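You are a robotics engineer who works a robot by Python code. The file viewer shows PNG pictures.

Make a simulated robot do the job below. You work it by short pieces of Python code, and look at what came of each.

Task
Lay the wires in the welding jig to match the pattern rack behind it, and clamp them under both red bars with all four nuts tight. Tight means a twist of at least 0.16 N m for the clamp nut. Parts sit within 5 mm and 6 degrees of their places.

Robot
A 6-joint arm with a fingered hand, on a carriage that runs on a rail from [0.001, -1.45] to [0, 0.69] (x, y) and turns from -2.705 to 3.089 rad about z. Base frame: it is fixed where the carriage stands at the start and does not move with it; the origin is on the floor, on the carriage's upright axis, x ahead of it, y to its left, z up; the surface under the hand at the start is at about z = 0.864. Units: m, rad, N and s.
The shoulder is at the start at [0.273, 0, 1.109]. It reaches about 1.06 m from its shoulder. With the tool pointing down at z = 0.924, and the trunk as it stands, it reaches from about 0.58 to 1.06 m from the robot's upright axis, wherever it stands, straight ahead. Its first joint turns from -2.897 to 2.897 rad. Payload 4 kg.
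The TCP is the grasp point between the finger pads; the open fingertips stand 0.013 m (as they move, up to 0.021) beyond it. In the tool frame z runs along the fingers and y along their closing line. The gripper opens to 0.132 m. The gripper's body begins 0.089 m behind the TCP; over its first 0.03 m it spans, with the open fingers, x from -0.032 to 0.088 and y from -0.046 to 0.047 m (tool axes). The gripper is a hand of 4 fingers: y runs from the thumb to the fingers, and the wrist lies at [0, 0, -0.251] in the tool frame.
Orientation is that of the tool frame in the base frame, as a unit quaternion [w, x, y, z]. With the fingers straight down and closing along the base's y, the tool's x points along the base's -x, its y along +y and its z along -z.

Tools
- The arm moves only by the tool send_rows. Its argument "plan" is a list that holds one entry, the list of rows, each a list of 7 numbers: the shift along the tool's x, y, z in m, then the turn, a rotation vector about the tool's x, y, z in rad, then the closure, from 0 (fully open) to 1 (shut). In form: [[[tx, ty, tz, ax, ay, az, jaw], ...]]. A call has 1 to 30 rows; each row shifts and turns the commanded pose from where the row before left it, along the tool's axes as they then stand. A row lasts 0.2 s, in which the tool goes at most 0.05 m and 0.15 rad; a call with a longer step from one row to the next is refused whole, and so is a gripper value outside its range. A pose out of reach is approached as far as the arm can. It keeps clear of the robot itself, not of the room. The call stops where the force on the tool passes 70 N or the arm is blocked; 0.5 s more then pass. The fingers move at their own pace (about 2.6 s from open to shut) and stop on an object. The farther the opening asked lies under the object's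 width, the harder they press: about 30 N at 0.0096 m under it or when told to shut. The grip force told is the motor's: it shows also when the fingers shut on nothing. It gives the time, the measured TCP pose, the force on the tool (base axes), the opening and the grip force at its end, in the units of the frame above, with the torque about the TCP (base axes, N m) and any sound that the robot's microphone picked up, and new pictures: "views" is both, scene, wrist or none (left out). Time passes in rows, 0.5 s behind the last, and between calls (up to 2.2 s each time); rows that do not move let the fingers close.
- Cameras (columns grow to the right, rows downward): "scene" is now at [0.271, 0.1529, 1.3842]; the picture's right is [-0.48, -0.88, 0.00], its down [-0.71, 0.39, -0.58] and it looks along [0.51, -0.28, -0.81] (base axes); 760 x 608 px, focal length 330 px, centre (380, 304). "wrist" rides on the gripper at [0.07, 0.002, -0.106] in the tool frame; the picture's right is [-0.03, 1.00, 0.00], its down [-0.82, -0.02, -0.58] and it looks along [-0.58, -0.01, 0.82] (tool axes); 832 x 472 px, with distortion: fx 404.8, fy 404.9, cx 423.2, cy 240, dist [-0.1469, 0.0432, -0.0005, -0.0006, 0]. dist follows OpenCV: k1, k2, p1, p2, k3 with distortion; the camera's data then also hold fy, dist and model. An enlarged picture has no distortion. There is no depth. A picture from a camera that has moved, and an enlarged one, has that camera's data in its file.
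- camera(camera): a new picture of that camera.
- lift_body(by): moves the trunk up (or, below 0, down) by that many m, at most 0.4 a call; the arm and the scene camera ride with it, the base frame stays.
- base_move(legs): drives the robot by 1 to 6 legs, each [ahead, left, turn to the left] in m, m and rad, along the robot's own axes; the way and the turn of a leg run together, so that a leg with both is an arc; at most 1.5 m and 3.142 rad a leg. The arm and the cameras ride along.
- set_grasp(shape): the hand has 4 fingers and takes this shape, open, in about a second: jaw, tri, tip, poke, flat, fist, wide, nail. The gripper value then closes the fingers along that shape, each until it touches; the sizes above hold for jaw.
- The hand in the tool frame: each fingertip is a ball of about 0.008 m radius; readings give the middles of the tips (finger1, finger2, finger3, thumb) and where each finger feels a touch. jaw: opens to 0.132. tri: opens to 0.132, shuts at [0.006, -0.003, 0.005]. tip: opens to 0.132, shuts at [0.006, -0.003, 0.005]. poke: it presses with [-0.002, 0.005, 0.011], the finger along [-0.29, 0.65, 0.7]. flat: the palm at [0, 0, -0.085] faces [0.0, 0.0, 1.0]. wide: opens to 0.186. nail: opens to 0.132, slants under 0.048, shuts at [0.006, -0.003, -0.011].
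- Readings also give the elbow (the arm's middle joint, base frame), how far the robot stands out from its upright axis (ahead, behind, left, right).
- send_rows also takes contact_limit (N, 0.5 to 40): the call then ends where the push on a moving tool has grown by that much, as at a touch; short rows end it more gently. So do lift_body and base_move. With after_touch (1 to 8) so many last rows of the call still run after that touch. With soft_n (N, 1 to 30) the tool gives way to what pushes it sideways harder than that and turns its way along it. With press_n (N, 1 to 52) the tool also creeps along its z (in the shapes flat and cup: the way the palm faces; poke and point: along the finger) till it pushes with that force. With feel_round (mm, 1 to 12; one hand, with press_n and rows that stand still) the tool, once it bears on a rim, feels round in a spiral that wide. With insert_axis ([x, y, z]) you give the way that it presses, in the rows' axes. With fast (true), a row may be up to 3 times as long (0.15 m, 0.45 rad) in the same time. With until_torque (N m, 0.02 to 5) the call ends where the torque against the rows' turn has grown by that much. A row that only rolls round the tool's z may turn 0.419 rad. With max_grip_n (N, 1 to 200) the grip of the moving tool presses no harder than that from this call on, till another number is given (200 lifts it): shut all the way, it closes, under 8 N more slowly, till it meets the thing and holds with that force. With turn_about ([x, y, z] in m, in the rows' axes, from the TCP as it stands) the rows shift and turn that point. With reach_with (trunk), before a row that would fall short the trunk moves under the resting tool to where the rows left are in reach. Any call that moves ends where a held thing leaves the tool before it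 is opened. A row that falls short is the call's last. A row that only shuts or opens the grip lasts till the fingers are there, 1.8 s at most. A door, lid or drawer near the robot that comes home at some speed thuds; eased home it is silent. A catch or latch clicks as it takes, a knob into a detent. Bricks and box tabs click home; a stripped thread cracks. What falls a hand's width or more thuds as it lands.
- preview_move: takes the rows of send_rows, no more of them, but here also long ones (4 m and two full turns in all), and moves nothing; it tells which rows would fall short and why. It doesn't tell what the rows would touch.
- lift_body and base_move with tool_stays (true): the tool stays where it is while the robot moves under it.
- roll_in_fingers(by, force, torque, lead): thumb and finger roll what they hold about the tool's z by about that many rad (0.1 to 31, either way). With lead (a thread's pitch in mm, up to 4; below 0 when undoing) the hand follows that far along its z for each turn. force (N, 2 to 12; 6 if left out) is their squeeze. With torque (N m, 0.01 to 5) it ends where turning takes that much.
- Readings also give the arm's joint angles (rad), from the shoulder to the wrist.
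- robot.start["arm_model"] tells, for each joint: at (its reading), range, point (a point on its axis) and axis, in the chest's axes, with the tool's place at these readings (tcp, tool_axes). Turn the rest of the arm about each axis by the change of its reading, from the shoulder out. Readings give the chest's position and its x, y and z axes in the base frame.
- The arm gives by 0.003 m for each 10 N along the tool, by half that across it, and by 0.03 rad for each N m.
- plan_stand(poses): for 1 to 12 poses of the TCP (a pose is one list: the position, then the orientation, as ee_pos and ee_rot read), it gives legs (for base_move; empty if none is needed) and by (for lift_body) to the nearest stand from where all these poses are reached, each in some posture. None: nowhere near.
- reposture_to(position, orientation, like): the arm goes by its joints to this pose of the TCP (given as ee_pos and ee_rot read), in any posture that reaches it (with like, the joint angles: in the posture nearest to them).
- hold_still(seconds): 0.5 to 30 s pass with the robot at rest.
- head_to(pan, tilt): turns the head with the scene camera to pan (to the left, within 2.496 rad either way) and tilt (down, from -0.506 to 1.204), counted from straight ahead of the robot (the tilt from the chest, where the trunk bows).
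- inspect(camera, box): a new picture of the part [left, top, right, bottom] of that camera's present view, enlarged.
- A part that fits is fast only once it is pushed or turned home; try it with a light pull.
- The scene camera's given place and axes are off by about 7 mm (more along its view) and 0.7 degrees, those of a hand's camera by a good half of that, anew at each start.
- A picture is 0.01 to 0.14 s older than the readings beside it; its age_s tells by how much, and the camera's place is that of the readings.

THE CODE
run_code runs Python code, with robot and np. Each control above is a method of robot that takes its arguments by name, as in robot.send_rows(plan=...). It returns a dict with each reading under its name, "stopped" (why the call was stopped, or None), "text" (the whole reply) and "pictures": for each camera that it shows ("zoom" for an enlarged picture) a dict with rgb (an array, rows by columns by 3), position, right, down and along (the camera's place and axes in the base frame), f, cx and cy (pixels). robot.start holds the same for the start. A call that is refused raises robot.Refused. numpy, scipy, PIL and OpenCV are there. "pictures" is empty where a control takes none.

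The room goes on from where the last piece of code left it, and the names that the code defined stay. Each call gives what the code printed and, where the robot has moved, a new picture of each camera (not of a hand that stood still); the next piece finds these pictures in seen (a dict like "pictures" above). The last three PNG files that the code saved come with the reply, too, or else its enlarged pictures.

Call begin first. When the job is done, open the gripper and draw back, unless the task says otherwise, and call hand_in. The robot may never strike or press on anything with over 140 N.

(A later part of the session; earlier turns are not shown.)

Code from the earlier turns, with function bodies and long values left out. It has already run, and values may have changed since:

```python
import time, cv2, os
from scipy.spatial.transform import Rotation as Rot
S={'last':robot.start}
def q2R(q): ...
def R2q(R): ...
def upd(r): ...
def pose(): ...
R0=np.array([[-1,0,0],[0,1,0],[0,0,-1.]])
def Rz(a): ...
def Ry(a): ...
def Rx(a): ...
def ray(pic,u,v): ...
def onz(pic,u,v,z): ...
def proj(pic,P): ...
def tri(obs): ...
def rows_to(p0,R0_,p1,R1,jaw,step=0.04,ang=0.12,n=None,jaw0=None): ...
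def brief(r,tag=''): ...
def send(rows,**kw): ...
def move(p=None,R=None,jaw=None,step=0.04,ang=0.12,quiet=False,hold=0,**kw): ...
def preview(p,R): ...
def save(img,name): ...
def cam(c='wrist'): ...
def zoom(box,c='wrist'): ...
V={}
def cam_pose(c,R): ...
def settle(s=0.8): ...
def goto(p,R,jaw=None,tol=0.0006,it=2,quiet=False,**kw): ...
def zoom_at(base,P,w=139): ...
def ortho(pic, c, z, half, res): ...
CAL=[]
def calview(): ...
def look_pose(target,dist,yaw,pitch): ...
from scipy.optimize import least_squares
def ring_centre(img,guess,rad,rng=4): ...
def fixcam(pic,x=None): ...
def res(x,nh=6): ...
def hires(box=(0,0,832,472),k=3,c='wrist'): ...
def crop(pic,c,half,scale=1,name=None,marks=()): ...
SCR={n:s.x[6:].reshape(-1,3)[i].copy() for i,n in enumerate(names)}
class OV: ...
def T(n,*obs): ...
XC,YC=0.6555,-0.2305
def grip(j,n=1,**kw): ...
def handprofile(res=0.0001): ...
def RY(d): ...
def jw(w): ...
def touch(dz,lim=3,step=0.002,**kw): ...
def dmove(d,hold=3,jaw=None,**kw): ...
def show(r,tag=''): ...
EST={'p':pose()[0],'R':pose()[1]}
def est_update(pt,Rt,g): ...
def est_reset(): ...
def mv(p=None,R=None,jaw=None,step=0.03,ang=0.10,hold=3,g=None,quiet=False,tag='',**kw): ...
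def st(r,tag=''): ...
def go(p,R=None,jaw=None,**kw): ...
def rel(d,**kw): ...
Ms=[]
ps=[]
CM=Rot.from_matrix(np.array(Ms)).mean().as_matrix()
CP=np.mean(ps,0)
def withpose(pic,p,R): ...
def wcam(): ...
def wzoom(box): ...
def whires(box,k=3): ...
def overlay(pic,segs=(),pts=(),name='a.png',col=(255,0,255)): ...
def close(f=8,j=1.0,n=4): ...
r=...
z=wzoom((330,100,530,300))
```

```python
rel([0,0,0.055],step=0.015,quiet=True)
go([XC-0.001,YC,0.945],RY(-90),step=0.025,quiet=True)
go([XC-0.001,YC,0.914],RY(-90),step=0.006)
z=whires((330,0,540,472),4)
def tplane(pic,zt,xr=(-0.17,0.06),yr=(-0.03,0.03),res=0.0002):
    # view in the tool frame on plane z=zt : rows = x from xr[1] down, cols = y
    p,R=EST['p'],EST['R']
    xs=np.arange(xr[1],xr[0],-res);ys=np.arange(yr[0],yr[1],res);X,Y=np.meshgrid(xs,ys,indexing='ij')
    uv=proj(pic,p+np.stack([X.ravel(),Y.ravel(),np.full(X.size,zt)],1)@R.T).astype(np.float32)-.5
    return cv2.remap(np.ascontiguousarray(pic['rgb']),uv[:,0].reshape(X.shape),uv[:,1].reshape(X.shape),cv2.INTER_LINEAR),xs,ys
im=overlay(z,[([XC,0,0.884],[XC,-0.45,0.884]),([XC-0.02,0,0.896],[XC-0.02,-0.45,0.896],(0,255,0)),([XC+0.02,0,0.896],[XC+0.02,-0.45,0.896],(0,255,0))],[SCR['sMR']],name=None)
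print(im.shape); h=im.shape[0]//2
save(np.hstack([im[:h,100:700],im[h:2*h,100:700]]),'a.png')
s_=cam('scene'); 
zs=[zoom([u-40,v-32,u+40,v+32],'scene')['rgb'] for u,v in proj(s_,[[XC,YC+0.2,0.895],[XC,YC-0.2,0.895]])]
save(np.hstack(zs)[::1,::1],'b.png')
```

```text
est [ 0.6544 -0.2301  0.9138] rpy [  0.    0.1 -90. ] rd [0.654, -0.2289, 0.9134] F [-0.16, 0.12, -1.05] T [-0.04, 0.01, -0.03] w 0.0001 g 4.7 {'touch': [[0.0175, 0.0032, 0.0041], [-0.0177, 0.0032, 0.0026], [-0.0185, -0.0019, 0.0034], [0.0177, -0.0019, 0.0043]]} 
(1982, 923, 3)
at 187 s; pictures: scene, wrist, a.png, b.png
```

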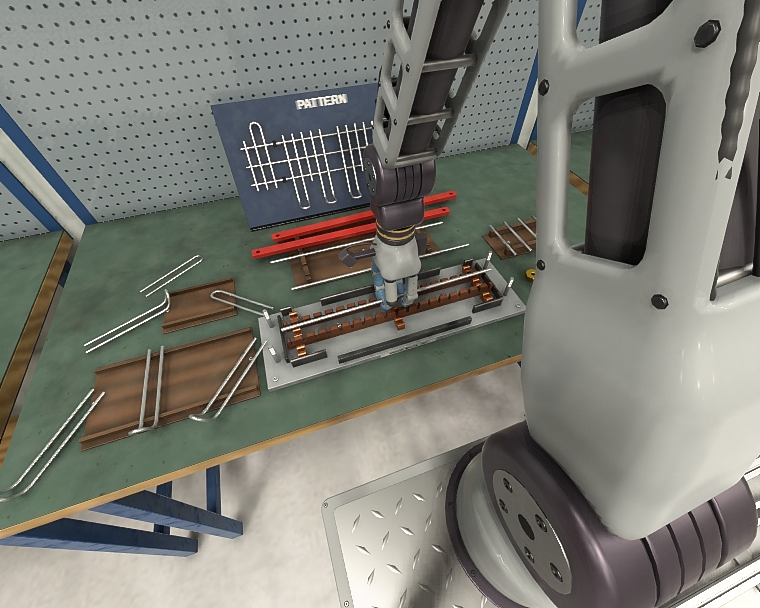

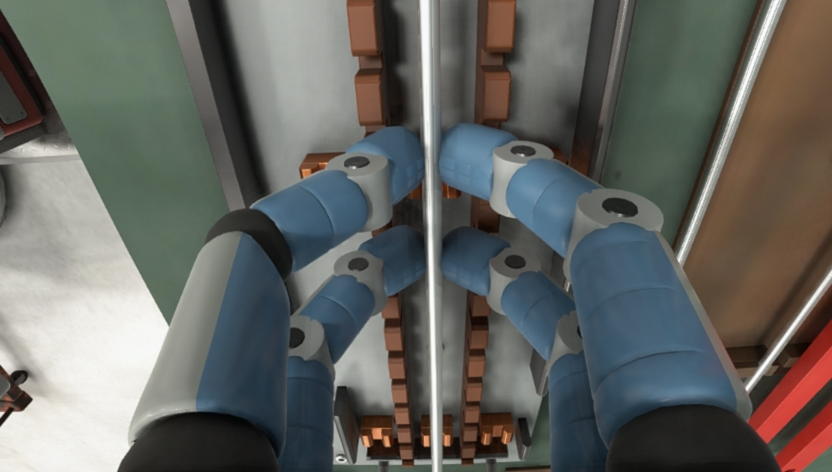

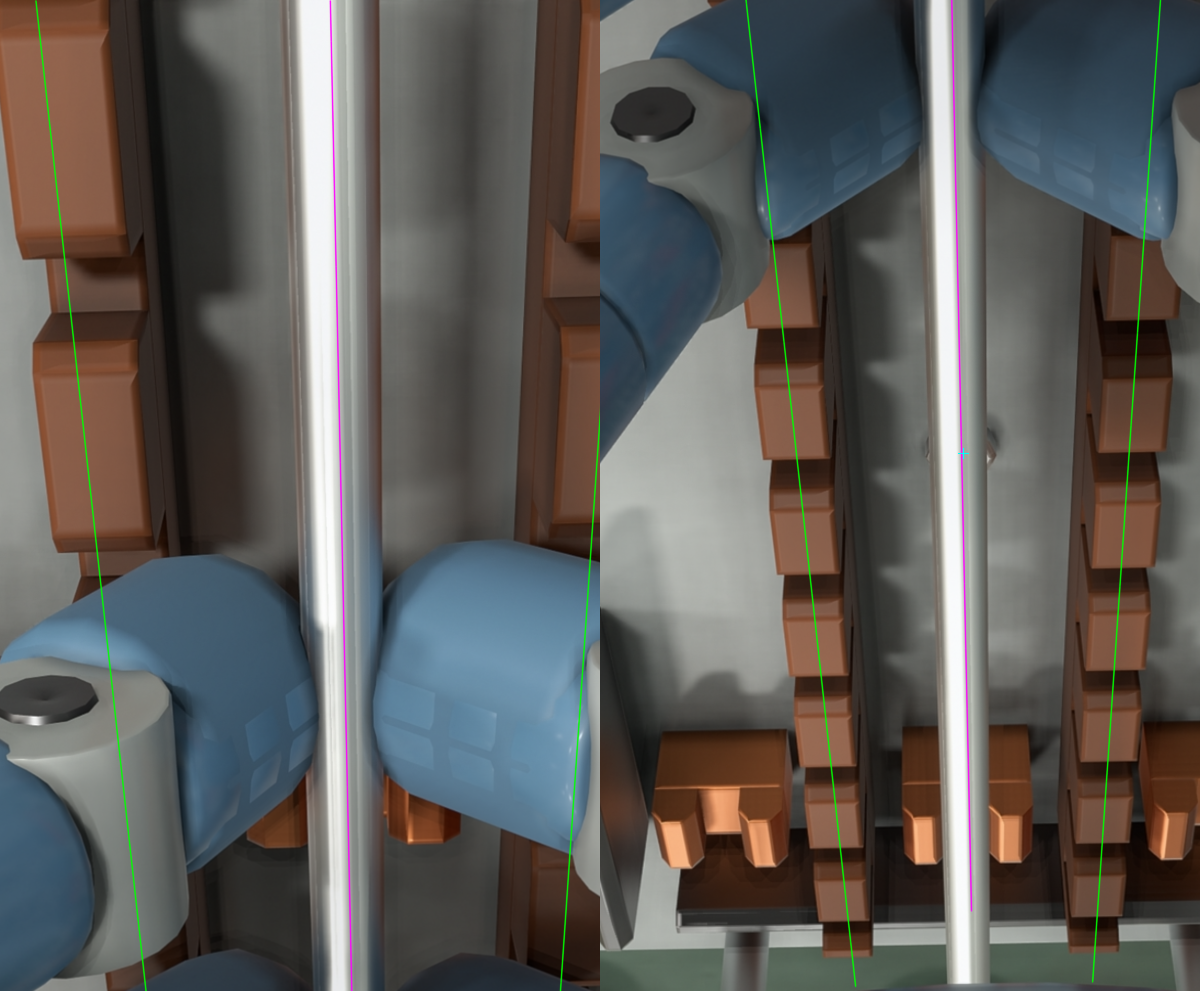

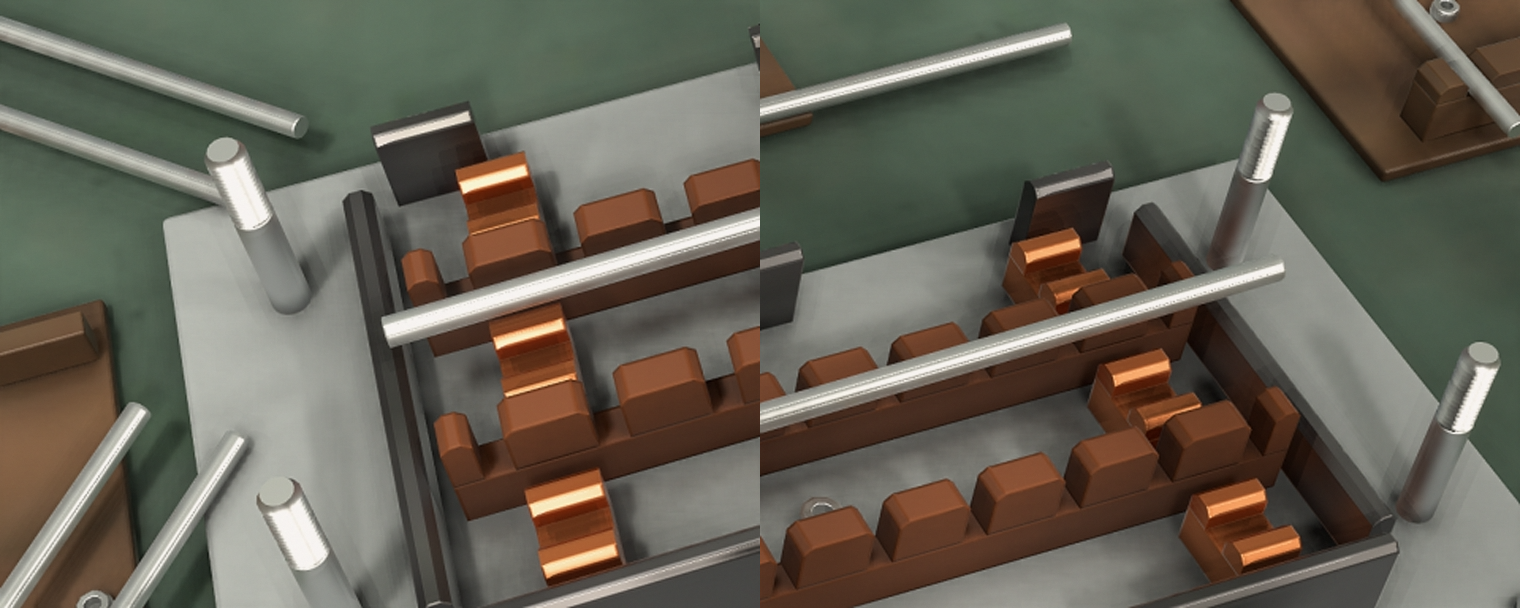

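```python
zs=[zoom([u-40,v-32,u+40,v+32],'scene') for u,v in proj(s_,[[XC,YC+0.2,0.895],[XC,YC-0.2,0.895]])]
STUD={'BL':np.array([XC+0.04,YC+0.232,0.921]),'FL':np.array([XC-0.04,YC+0.232,0.921]),'BR':np.array([XC+0.04,YC-0.232,0.921]),'FR':np.array([XC-0.04,YC-0.232,0.921])}
sobs=[(zs[0],(227,151),STUD['BL']),(zs[0],(279,492),STUD['FL']),(zs[1],(515,103),STUD['BR']),(zs[1],(722,353),STUD['FR']),(zs[0],(164,220),[XC+0.0785,YC+0.255,0.871]),(zs[1],(503,157),[XC+0.0785,YC-0.255,0.871]),(zs[1],(60,511),[XC,YC-0.11,0.8743])]
def sres(x):
    return np.r_[np.concatenate([(proj(fixcam(z_,x),P)[0]-uv)/z_['f']*700 for z_,uv,P in sobs]),x[:3]/0.007*0.4,x[3:]/0.012*0.4]
s=least_squares(sres,np.zeros(6),x_scale=0.001); print(s.x,np.round(s.fun,2)); SE=s.x
def onplane(pic,u,v,ax,val):
    o,d=ray(pic,u,v); return o+d*(val-o[ax])/d[ax]
print(onplane(fixcam(zs[0],SE),388,333,0,XC),onplane(fixcam(zs[1],SE),521,268,0,XC))
print(YC+0.2105,YC-0.2105)
```

```text
[ 0.0187  0.0169  0.0006  0.0411 -0.0495  0.0049] [ 0.2   2.2  -2.05 -0.45  1.57  1.    1.74 -0.85  2.06 -2.65 -5.46 -2.04  1.74  2.6   1.07  0.97  0.04  1.37 -1.65  0.16]
[ 0.6555 -0.0204  0.9062] [ 0.6555 -0.4399  0.9158]
-0.020000000000000018 -0.441
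at 187 s; pictures: 335_zoom.png, 336_zoom.png
```

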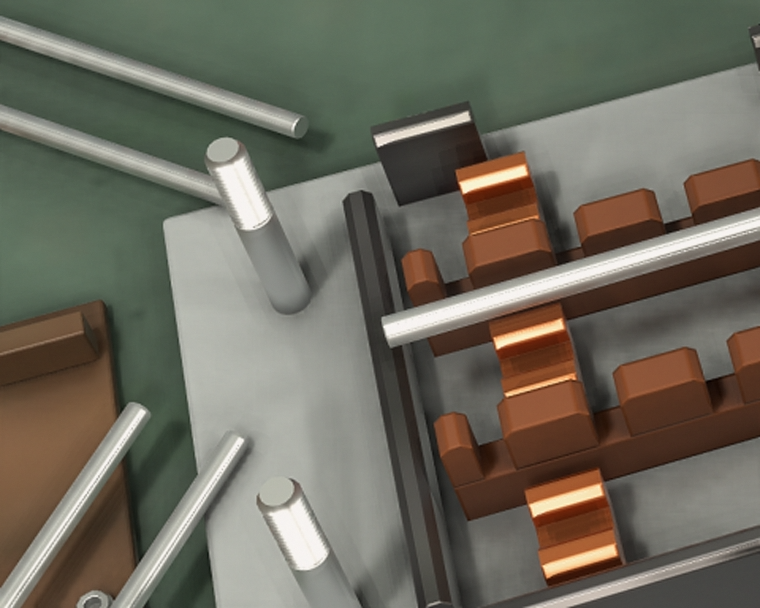

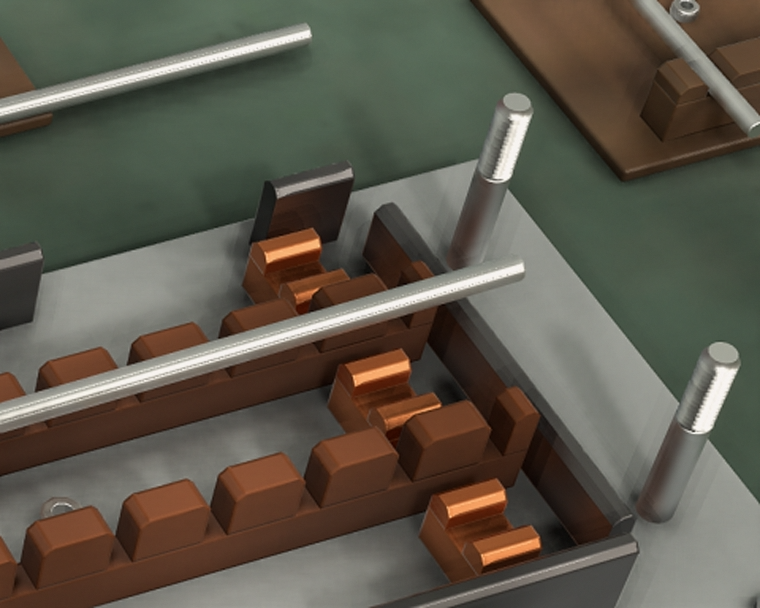

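```python
R=Rx(0.02)@RY(-90)
mv([XC-0.001,YC-0.0003,0.913],R)
r=mv([XC-0.001,YC-0.0003,0.9098],R,step=0.001,contact_limit=2.5)
def release(w=0.012,f=None,n=3):
    r=send([[0,0,0,0,0,0,jw(w)]]*n); st(r,'open'); 
    for l in r['text'].split('\n'):
        if 'heard' in l or 'sound' in l or 'micro' in l or 'thud' in l or 'click' in l: print(l)
    return r
r=release(0.012)
rel([0,0,0.05],R=RY(-90),step=0.015)
def sz(P,w=40):
    s_=cam('scene'); u,v=proj(fixcam(s_,SE),P)[0]
    return fixcam(zoom([u-w,v-w*0.8,u+w,v+w*0.8],'scene'),SE)
def ends(name='a.png'):
    save(np.hstack([sz([XC,YC+0.19,0.89])['rgb'],sz([XC,YC-0.19,0.89])['rgb']]),name)
ends()
```

```text
est [ 0.6544 -0.2304  0.913 ] rpy [  0.1   1.1 -89.9] rd [0.654, -0.2291, 0.9129] F [-0.42, 0.27, -1.14] T [0.02, 0.01, 0.0] w 0.0001 g 4.5 {'touch': [[0.018, 0.0035, 0.0042], [-0.0185, 0.0033, 0.0026], [-0.0181, -0.0022, 0.0031], [0.0185, -0.0038, 0.0036]]} 
 est [ 0.6544 -0.2312  0.9099] rpy [  0.    1.2 -90. ] rd [0.6541, -0.2325, 0.9102] F [0.05, -0.11, -0.44] T [0.0, 0.01, -0.02] w 0.0001 g 5.1 {'touch': [[0.0174, 0.0034, 0.0034], [-0.018, 0.0039, 0.0019], [-0.0175, -0.0019, 0.0034], [0.0195, -0.0028, 0.0043]]} 
open est [ 0.6544 -0.2312  0.9099] rpy [  0.    1.2 -90. ] rd [0.6528, -0.2313, 0.9118] F [0.51, 0.0, -0.33] T [0.06, 0.02, 0.02] w 0.0133 g 0.0 {'touch': [None, None, None, [0.0147, -0.0162, 0.0142]]} 
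 est [ 0.6545 -0.231   0.9597] rpy [  0.   0. -90.] rd [0.6547, -0.2305, 0.9592] F [-0.26, 0.06, 0.23] T [-0.02, -0.02, 0.01] w 0.0118 g 0.0
at 192 s; pictures: scene, wrist, a.png
```

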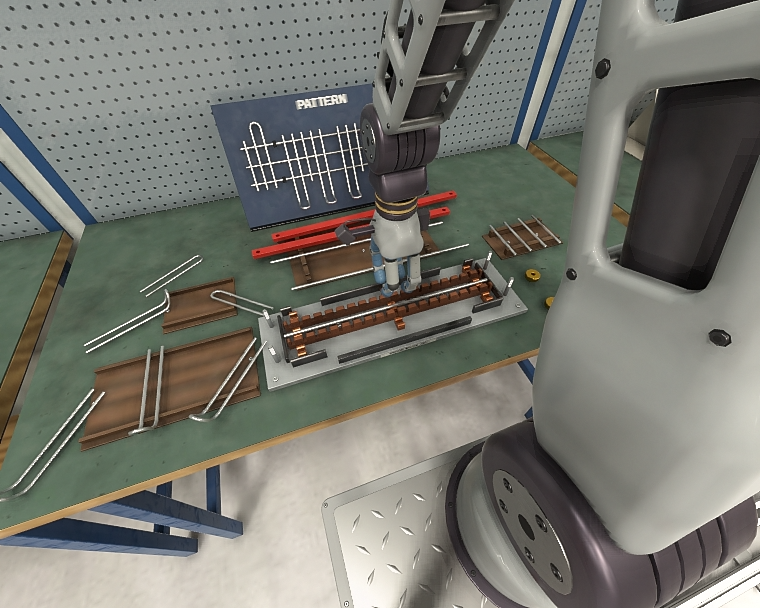

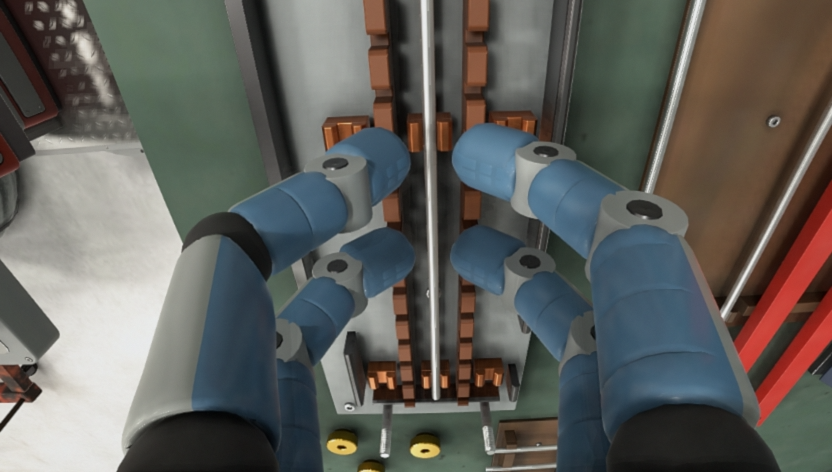

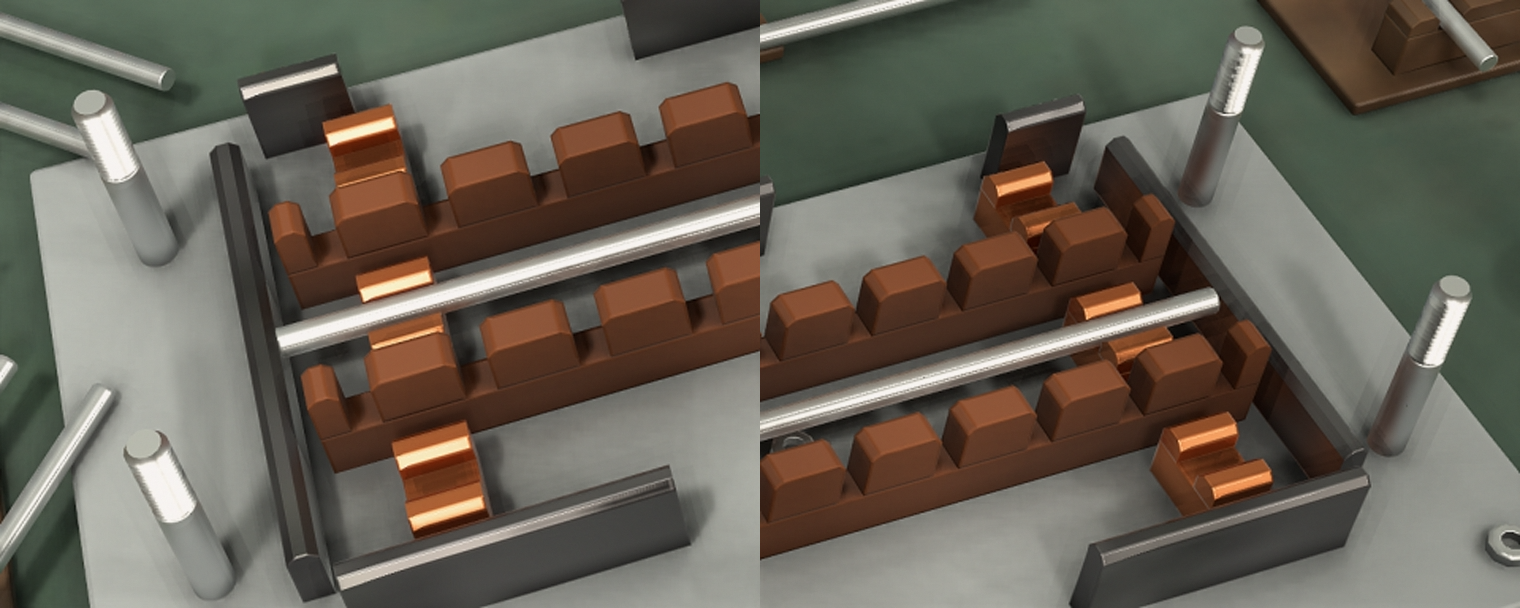

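```python
a=sz([XC,YC+0.19,0.89]);b=sz([XC,YC-0.19,0.89])
print(onplane(a,281,341,0,XC),onplane(b,457,300,0,XC))
R=Ry(np.radians(-14))@RY(-90)
rail=np.array([0.8644,-0.2303,0.8795]); tcp=rail-R@[0,0.0008,0.0035]
go(tcp-R[:,2]*0.07,R,jaw=jw(0.012),quiet=True)
go(tcp-R[:,2]*0.018,R,step=0.01)
z=whires((280,0,620,472),2)
overlay(z,[(rail+[0,0.2,0],rail-[0,0.21,0])]);
```

```text
[ 0.6555 -0.0205  0.8881] [ 0.6555 -0.4381  0.8873]
 est [ 0.858  -0.2302  0.9004] rpy [ 13.9  -0.1 -89.9] rd [0.8569, -0.2298, 0.901] F [0.12, 0.15, 0.3] T [-0.02, 0.0, -0.01] w 0.0118 g 0.2
at 198 s; pictures: scene, wrist, a.png
```

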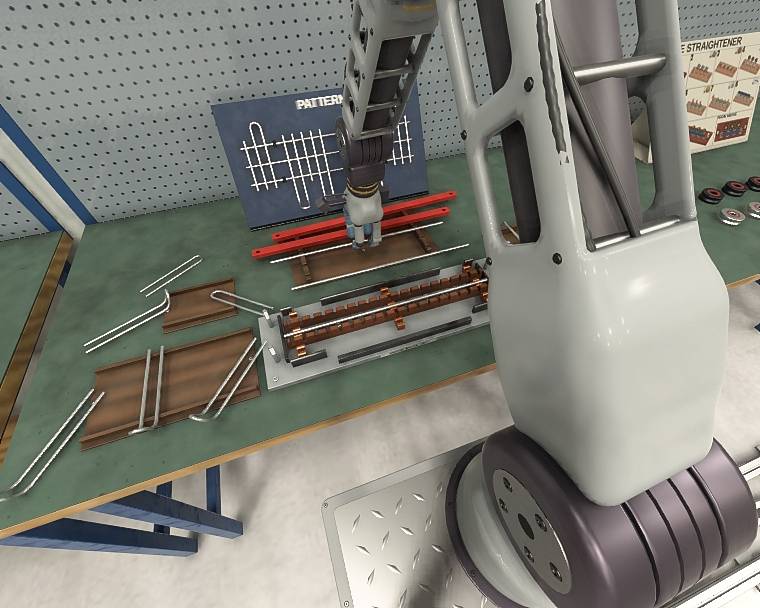

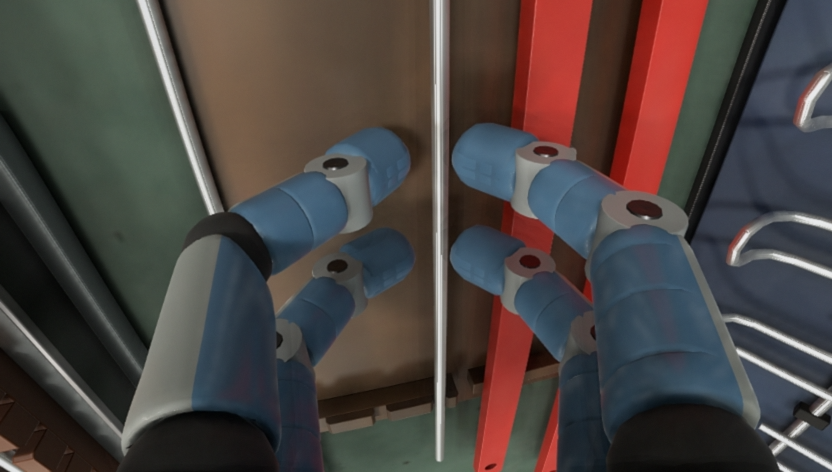

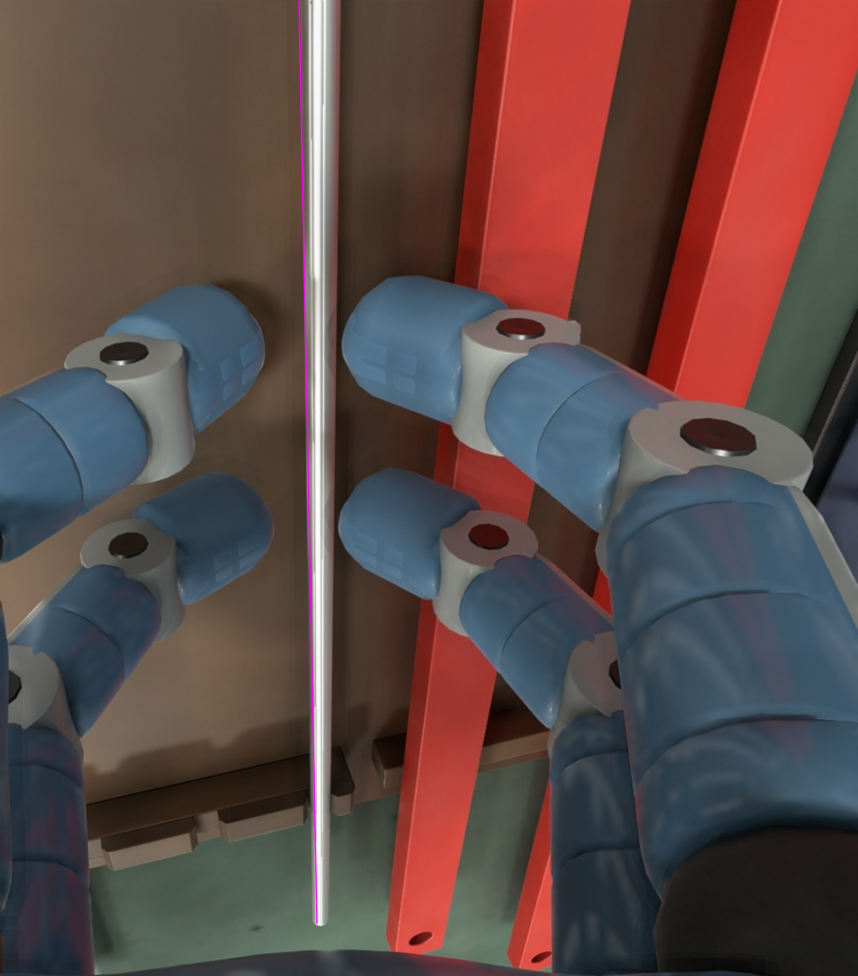

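```python
tcp=tcp+R[:,1]*0.0015
mv(tcp-R[:,2]*0.016,R,quiet=True,g=0)
r=mv(tcp,R,step=0.002,contact_limit=3,g=0.1)
```

```text
est [ 0.8641 -0.2303  0.8832] rpy [ 14.  -0. -90.] rd [0.8633, -0.2306, 0.884] F [0.04, 0.36, 0.25] T [0.0, 0.03, 0.0] w 0.0118 g 0.0
at 202 s; pictures: scene, wrist
```

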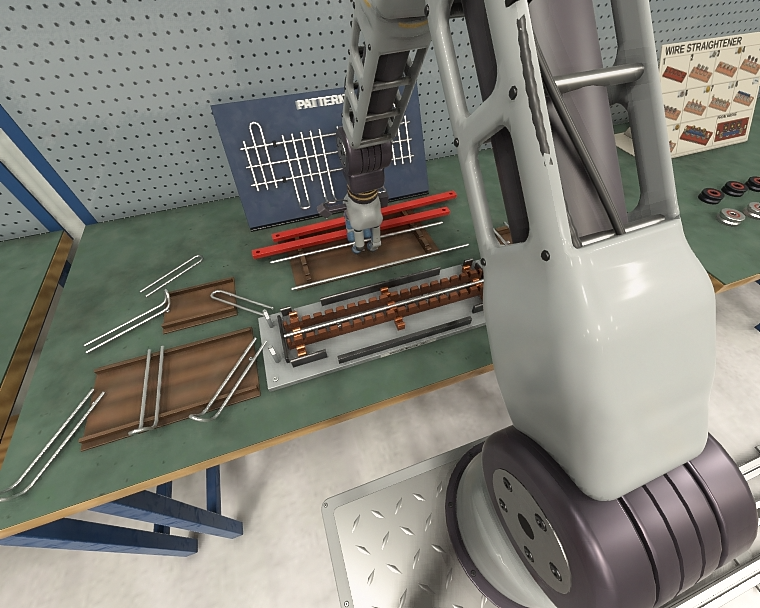

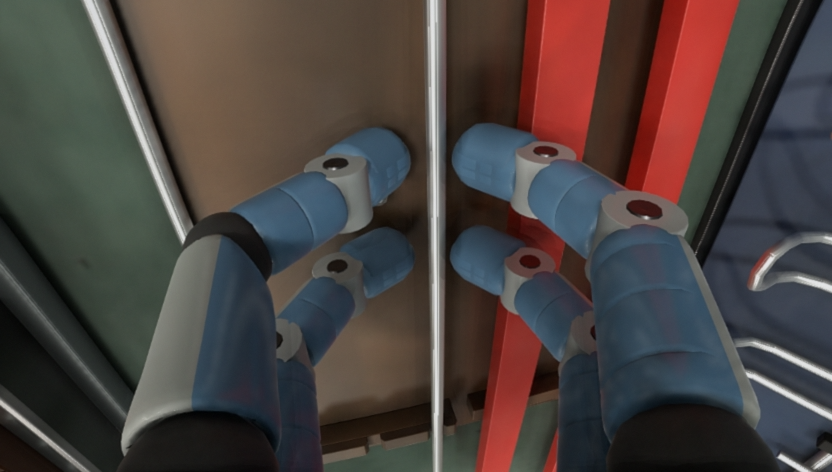

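```python
rel(R[:,1]*0.001+R[:,2]*0.0005,g=0,quiet=True)
r=close(5,n=6)
r=rel([0,0,0.010],step=0.004)
def held(r): return 'touch' in r and sum(t is not None for t in r['touch'])>=3
if held(r):
    rel([0,0,0.055],step=0.015,quiet=True)
    go([XC+0.04-0.001,YC,0.945],RY(-90),step=0.025,quiet=True)
    r=go([XC+0.04-0.001,YC,0.914],RY(-90),step=0.006)
    z=whires((330,0,540,472),3)
    im=overlay(z,[([XC+0.04,0,0.884],[XC+0.04,-0.45,0.884]),([XC+0.02,0,0.896],[XC+0.02,-0.45,0.896],(0,255,0))],name=None)
    h=im.shape[0]//2
    save(np.hstack([im[:h,100:600],im[h:2*h,100:600]]),'a.png')
    ea=sz([XC+0.03,YC+0.20,0.90]);eb=sz([XC+0.03,YC-0.20,0.90]); save(np.hstack([ea['rgb'],eb['rgb']]),'b.png')
```

```text
close est [ 0.8652 -0.2303  0.8829] rpy [ 14.  -0. -90.] rd [0.8648, -0.2319, 0.8848] F [-0.33, -0.11, 0.05] T [0.0, 0.04, -0.03] w 0.0009 g 4.8 {'touch': [[0.0179, 0.0023, 0.0046], [-0.0178, 0.0031, 0.0055], [-0.017, -0.0032, 0.0051], [0.0181, -0.0029, 0.0054]]} 
[[0.0172, 0.0091, 0.0065], [-0.0178, 0.0087, 0.0055], [-0.0181, -0.0091, 0.0059], [0.0182, -0.0085, 0.0053]]
 est [ 0.8652 -0.2301  0.8935] rpy [ 13.9  -0.1 -89.9] rd [0.8652, -0.2296, 0.8954] F [-0.21, 0.08, -1.09] T [0.0, 0.0, -0.01] w 0.0006 g 4.8 {'touch': [[0.0181, 0.0039, 0.0049], [-0.0178, 0.0032, 0.0047], [-0.0177, -0.0034, 0.0049], [0.0177, -0.0032, 0.0055]]} 
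 est [ 0.6945 -0.2304  0.9136] rpy [  0.  -0. -90.] rd [0.6944, -0.2302, 0.9122] F [0.21, -0.07, -0.79] T [-0.02, -0.01, -0.04] w 0.0001 g 5.4 {'touch': [[0.0169, 0.0023, 0.0067], [-0.0181, 0.0033, 0.0051], [-0.0175, -0.0034, 0.0064], [0.0178, -0.003, 0.0065]]}
at 213 s; pictures: scene, wrist, a.png, b.png
```

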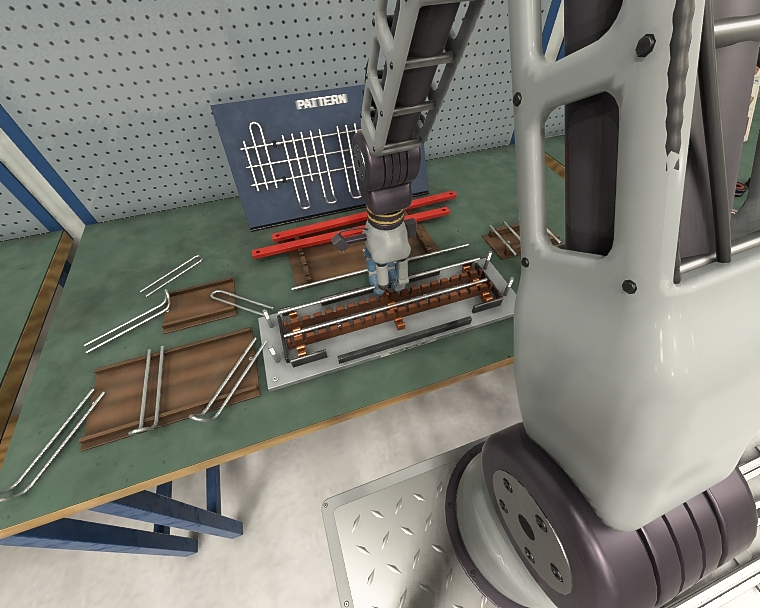

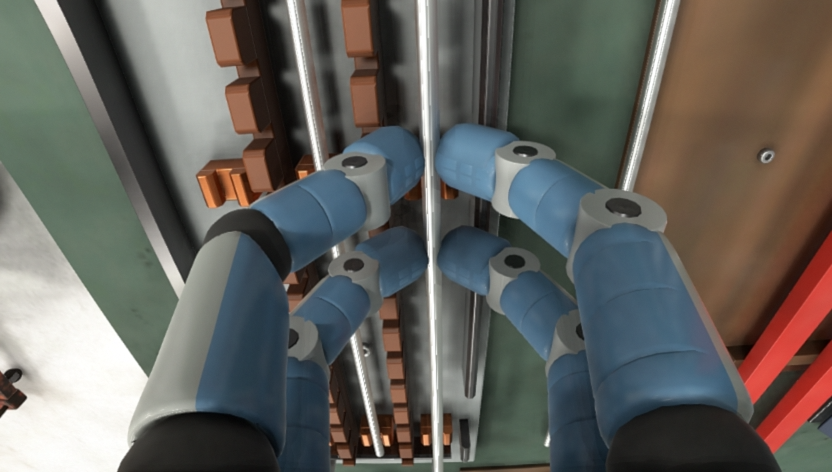

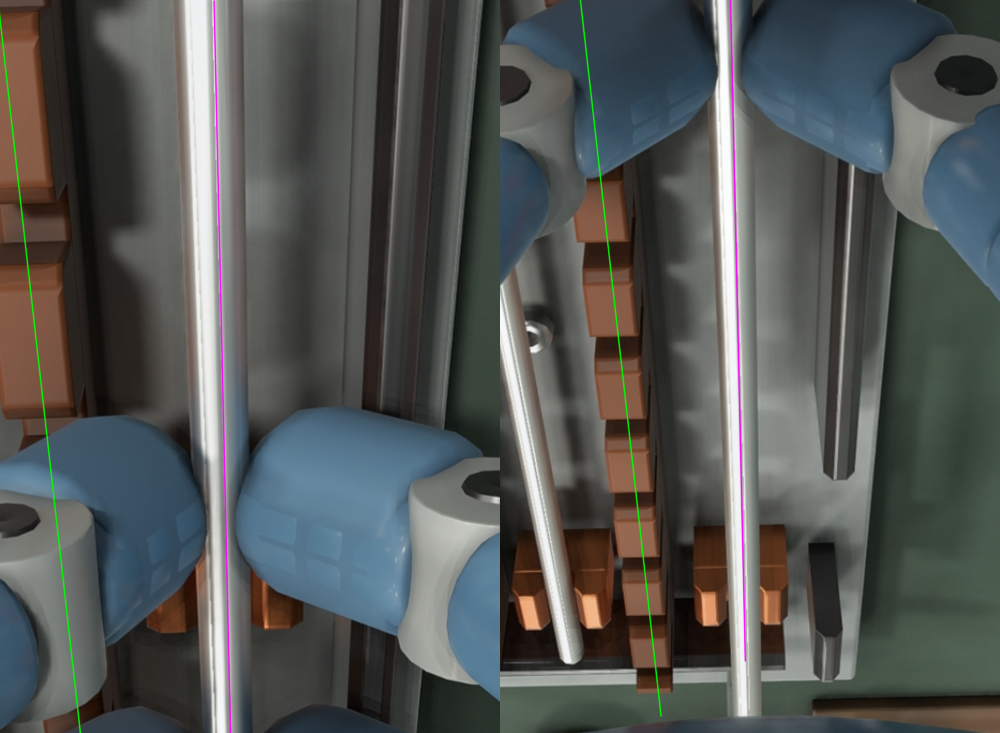

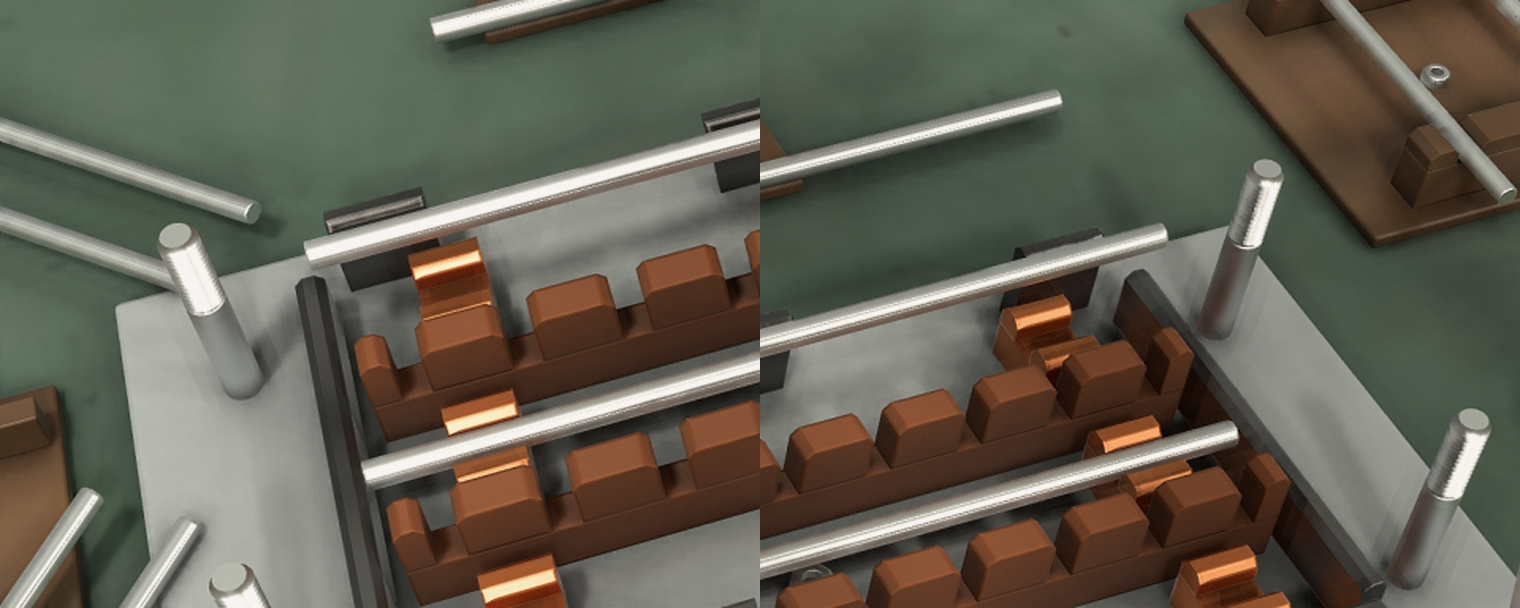

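```python
L=onplane(ea,308,255,0,XC+0.04);Rr=onplane(eb,405,235,0,XC+0.04); print(L,Rr)
r=mv([XC+0.04-0.0007,YC,0.9095],RY(-90),step=0.0015,hold=1,contact_limit=2.5)
r=release(0.012)
rel([0,0,0.05],R=RY(-90),step=0.015)
ea=sz([XC+0.03,YC+0.20,0.90]);eb=sz([XC+0.03,YC-0.20,0.90]); save(np.hstack([ea['rgb'],eb['rgb']]),'b.png')
```

```text
[ 0.6955 -0.0198  0.9094] [ 0.6955 -0.4384  0.911 ]
 est [ 0.695  -0.2305  0.9094] rpy [ -0.1  -0.  -90. ] rd [0.6957, -0.2305, 0.9093] F [0.7, 0.0, -0.9] T [0.0, -0.01, 0.02] w 0.0001 g 5.0 {'touch': [[0.0176, 0.003, 0.0061], [-0.0178, 0.0032, 0.0045], [-0.0177, -0.0031, 0.0066], [0.0181, -0.0032, 0.0061]]} 
open est [ 0.695  -0.2305  0.9094] rpy [ -0.1  -0.  -90. ] rd [0.6959, -0.2305, 0.9096] F [0.62, -0.11, 0.25] T [0.0, 0.0, 0.0] w 0.0143 g 2.0 {'touch': [None, None, None, [0.014, -0.0154, 0.0125]]} 
 est [ 0.6943 -0.2303  0.9596] rpy [ -0.1  -0.  -90. ] rd [0.6923, -0.2297, 0.96] F [-0.09, -0.36, 0.23] T [-0.03, 0.02, 0.05] w 0.012 g 0.0
at 217 s; pictures: scene, wrist, b.png
```

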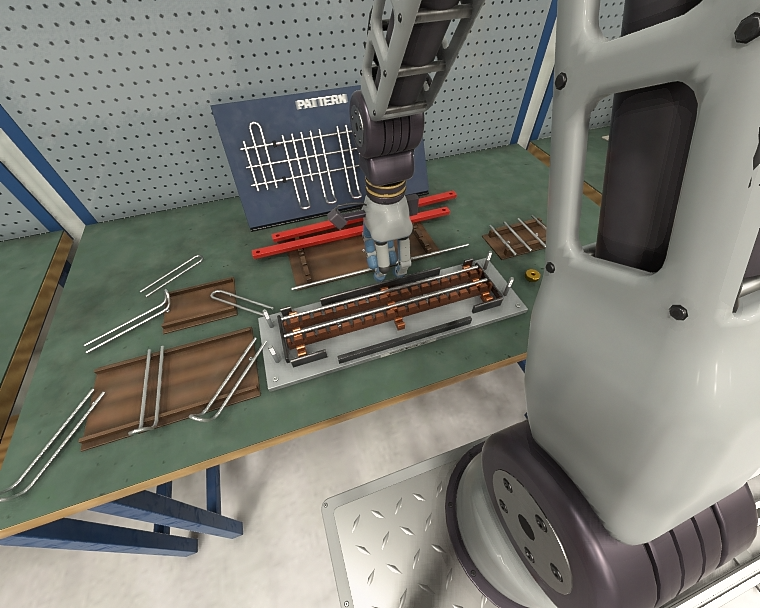

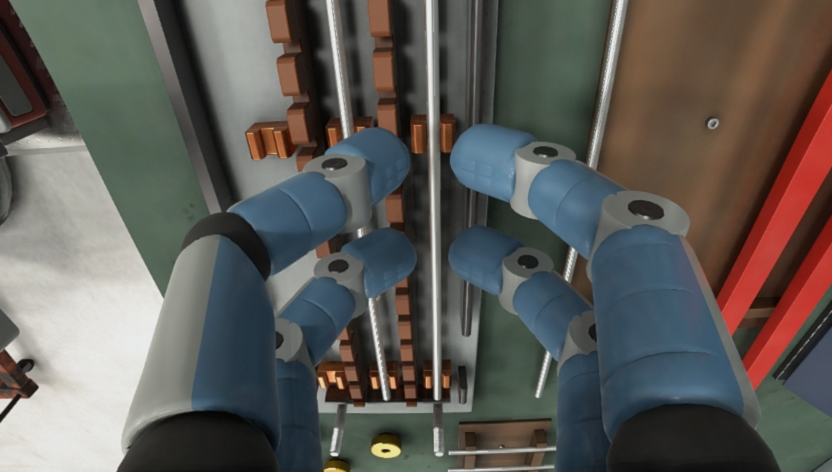

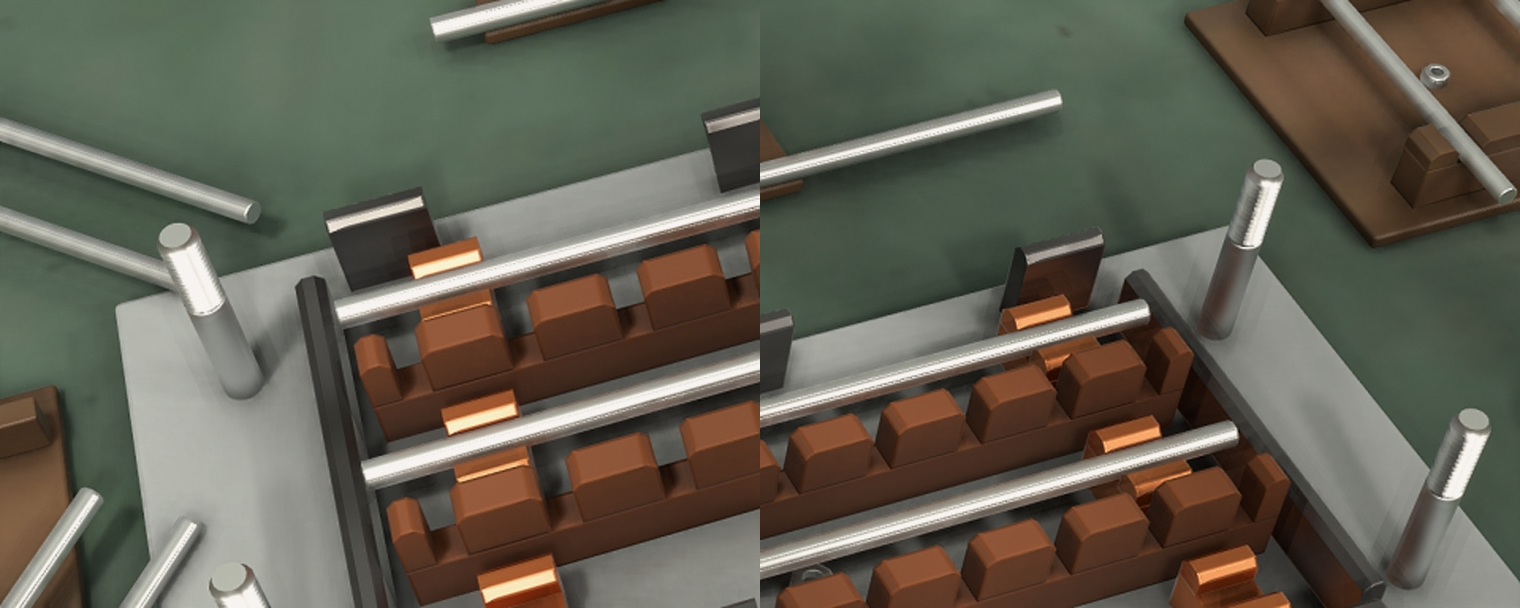

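```python
go([0.62,-0.40,1.02],RY(-30),jaw=0.0,quiet=True)
p,R=look_pose([0.675,-0.40,0.88],0.27,0,-0.1)
go(p,R); V['k4']=whires((250,100,530,330),3)
p,R=look_pose([0.675,-0.40,0.88],0.25,0,0.55)
go(p,R); V['k2']=whires((250,100,530,330),3)
k4=OV(V['k4'],[0.675,-0.415],0.884,(0.05,0.04),0.000125); k2=OV(V['k2'],[0.675,-0.415],0.884,(0.05,0.04),0.000125)
save(np.hstack([k4.im,k2.im]),'a.png')
```

```text
est [ 0.578  -0.3985  0.9851] rpy [-0.  -5.7  0. ] rd [0.5775, -0.3988, 0.9847] F [0.01, 0.11, 0.06] T [0.02, 0.01, -0.02] w 0.132 g 0.0  
 est [ 0.6627 -0.3987  1.0026] rpy [-0.  31.5 -0. ] rd [0.6622, -0.3987, 1.0031] F [0.08, 0.0, -0.25] T [0.0, -0.01, 0.0] w 0.132 g 0.1
at 227 s; pictures: scene, wrist, a.png
```

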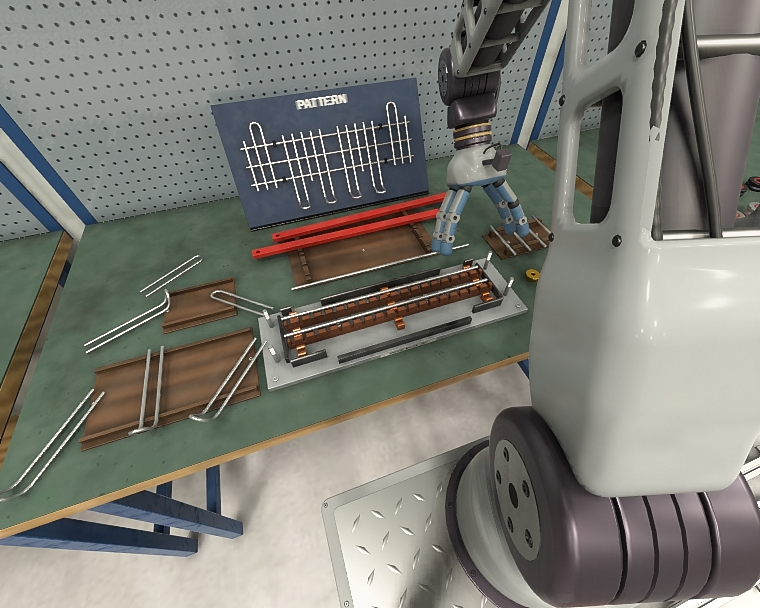

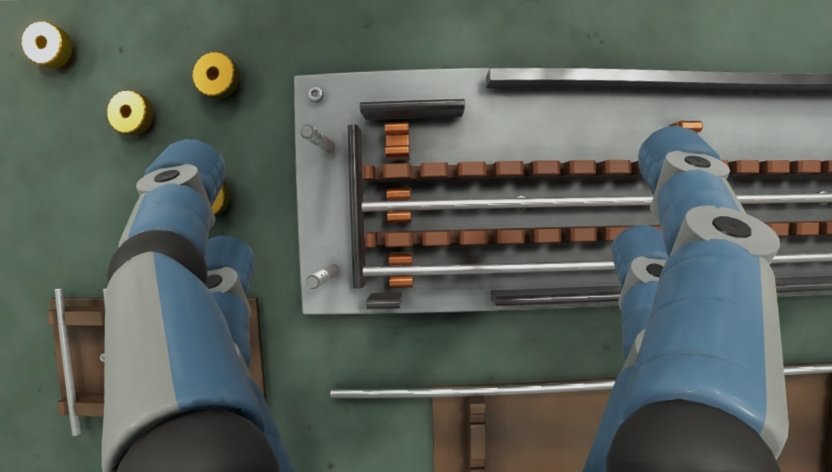

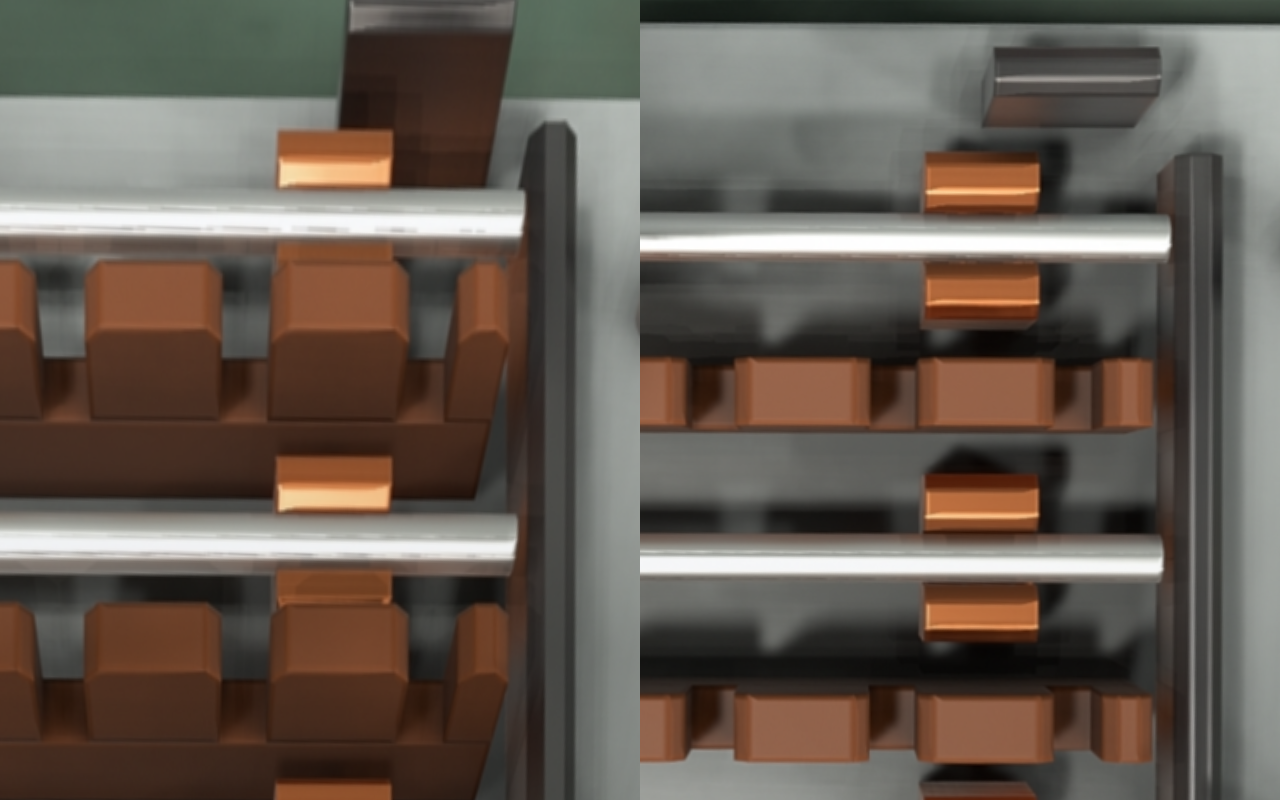

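```python
go([0.76,-0.30,1.0],RY(-45),quiet=True)
upd(robot.set_grasp(shape='nail')); S['jaw']=0
go([0.7813,-0.2603,0.95],RY(-90),jaw=jw(0.018),quiet=True)
r=go([0.7813,-0.2603,0.885],RY(-90),step=0.015)
print(r['fingertips'])
z=whires((280,0,620,472),2)
overlay(z,[([0.7813,0,0.868],[0.7813,-0.47,0.868])]);
```

```text
est [ 0.7814 -0.2602  0.8851] rpy [ -0.  -0. -90.] rd [0.7818, -0.2601, 0.8853] F [0.07, 0.04, -0.13] T [0.03, -0.02, -0.04] w 0.0172 g 0.0  
[[0.0175, 0.0176, -0.0111], [-0.0179, 0.0171, -0.0114], [-0.0182, -0.0167, -0.0116], [0.0176, -0.0169, -0.011]]
at 238 s; pictures: scene, wrist, a.png
```

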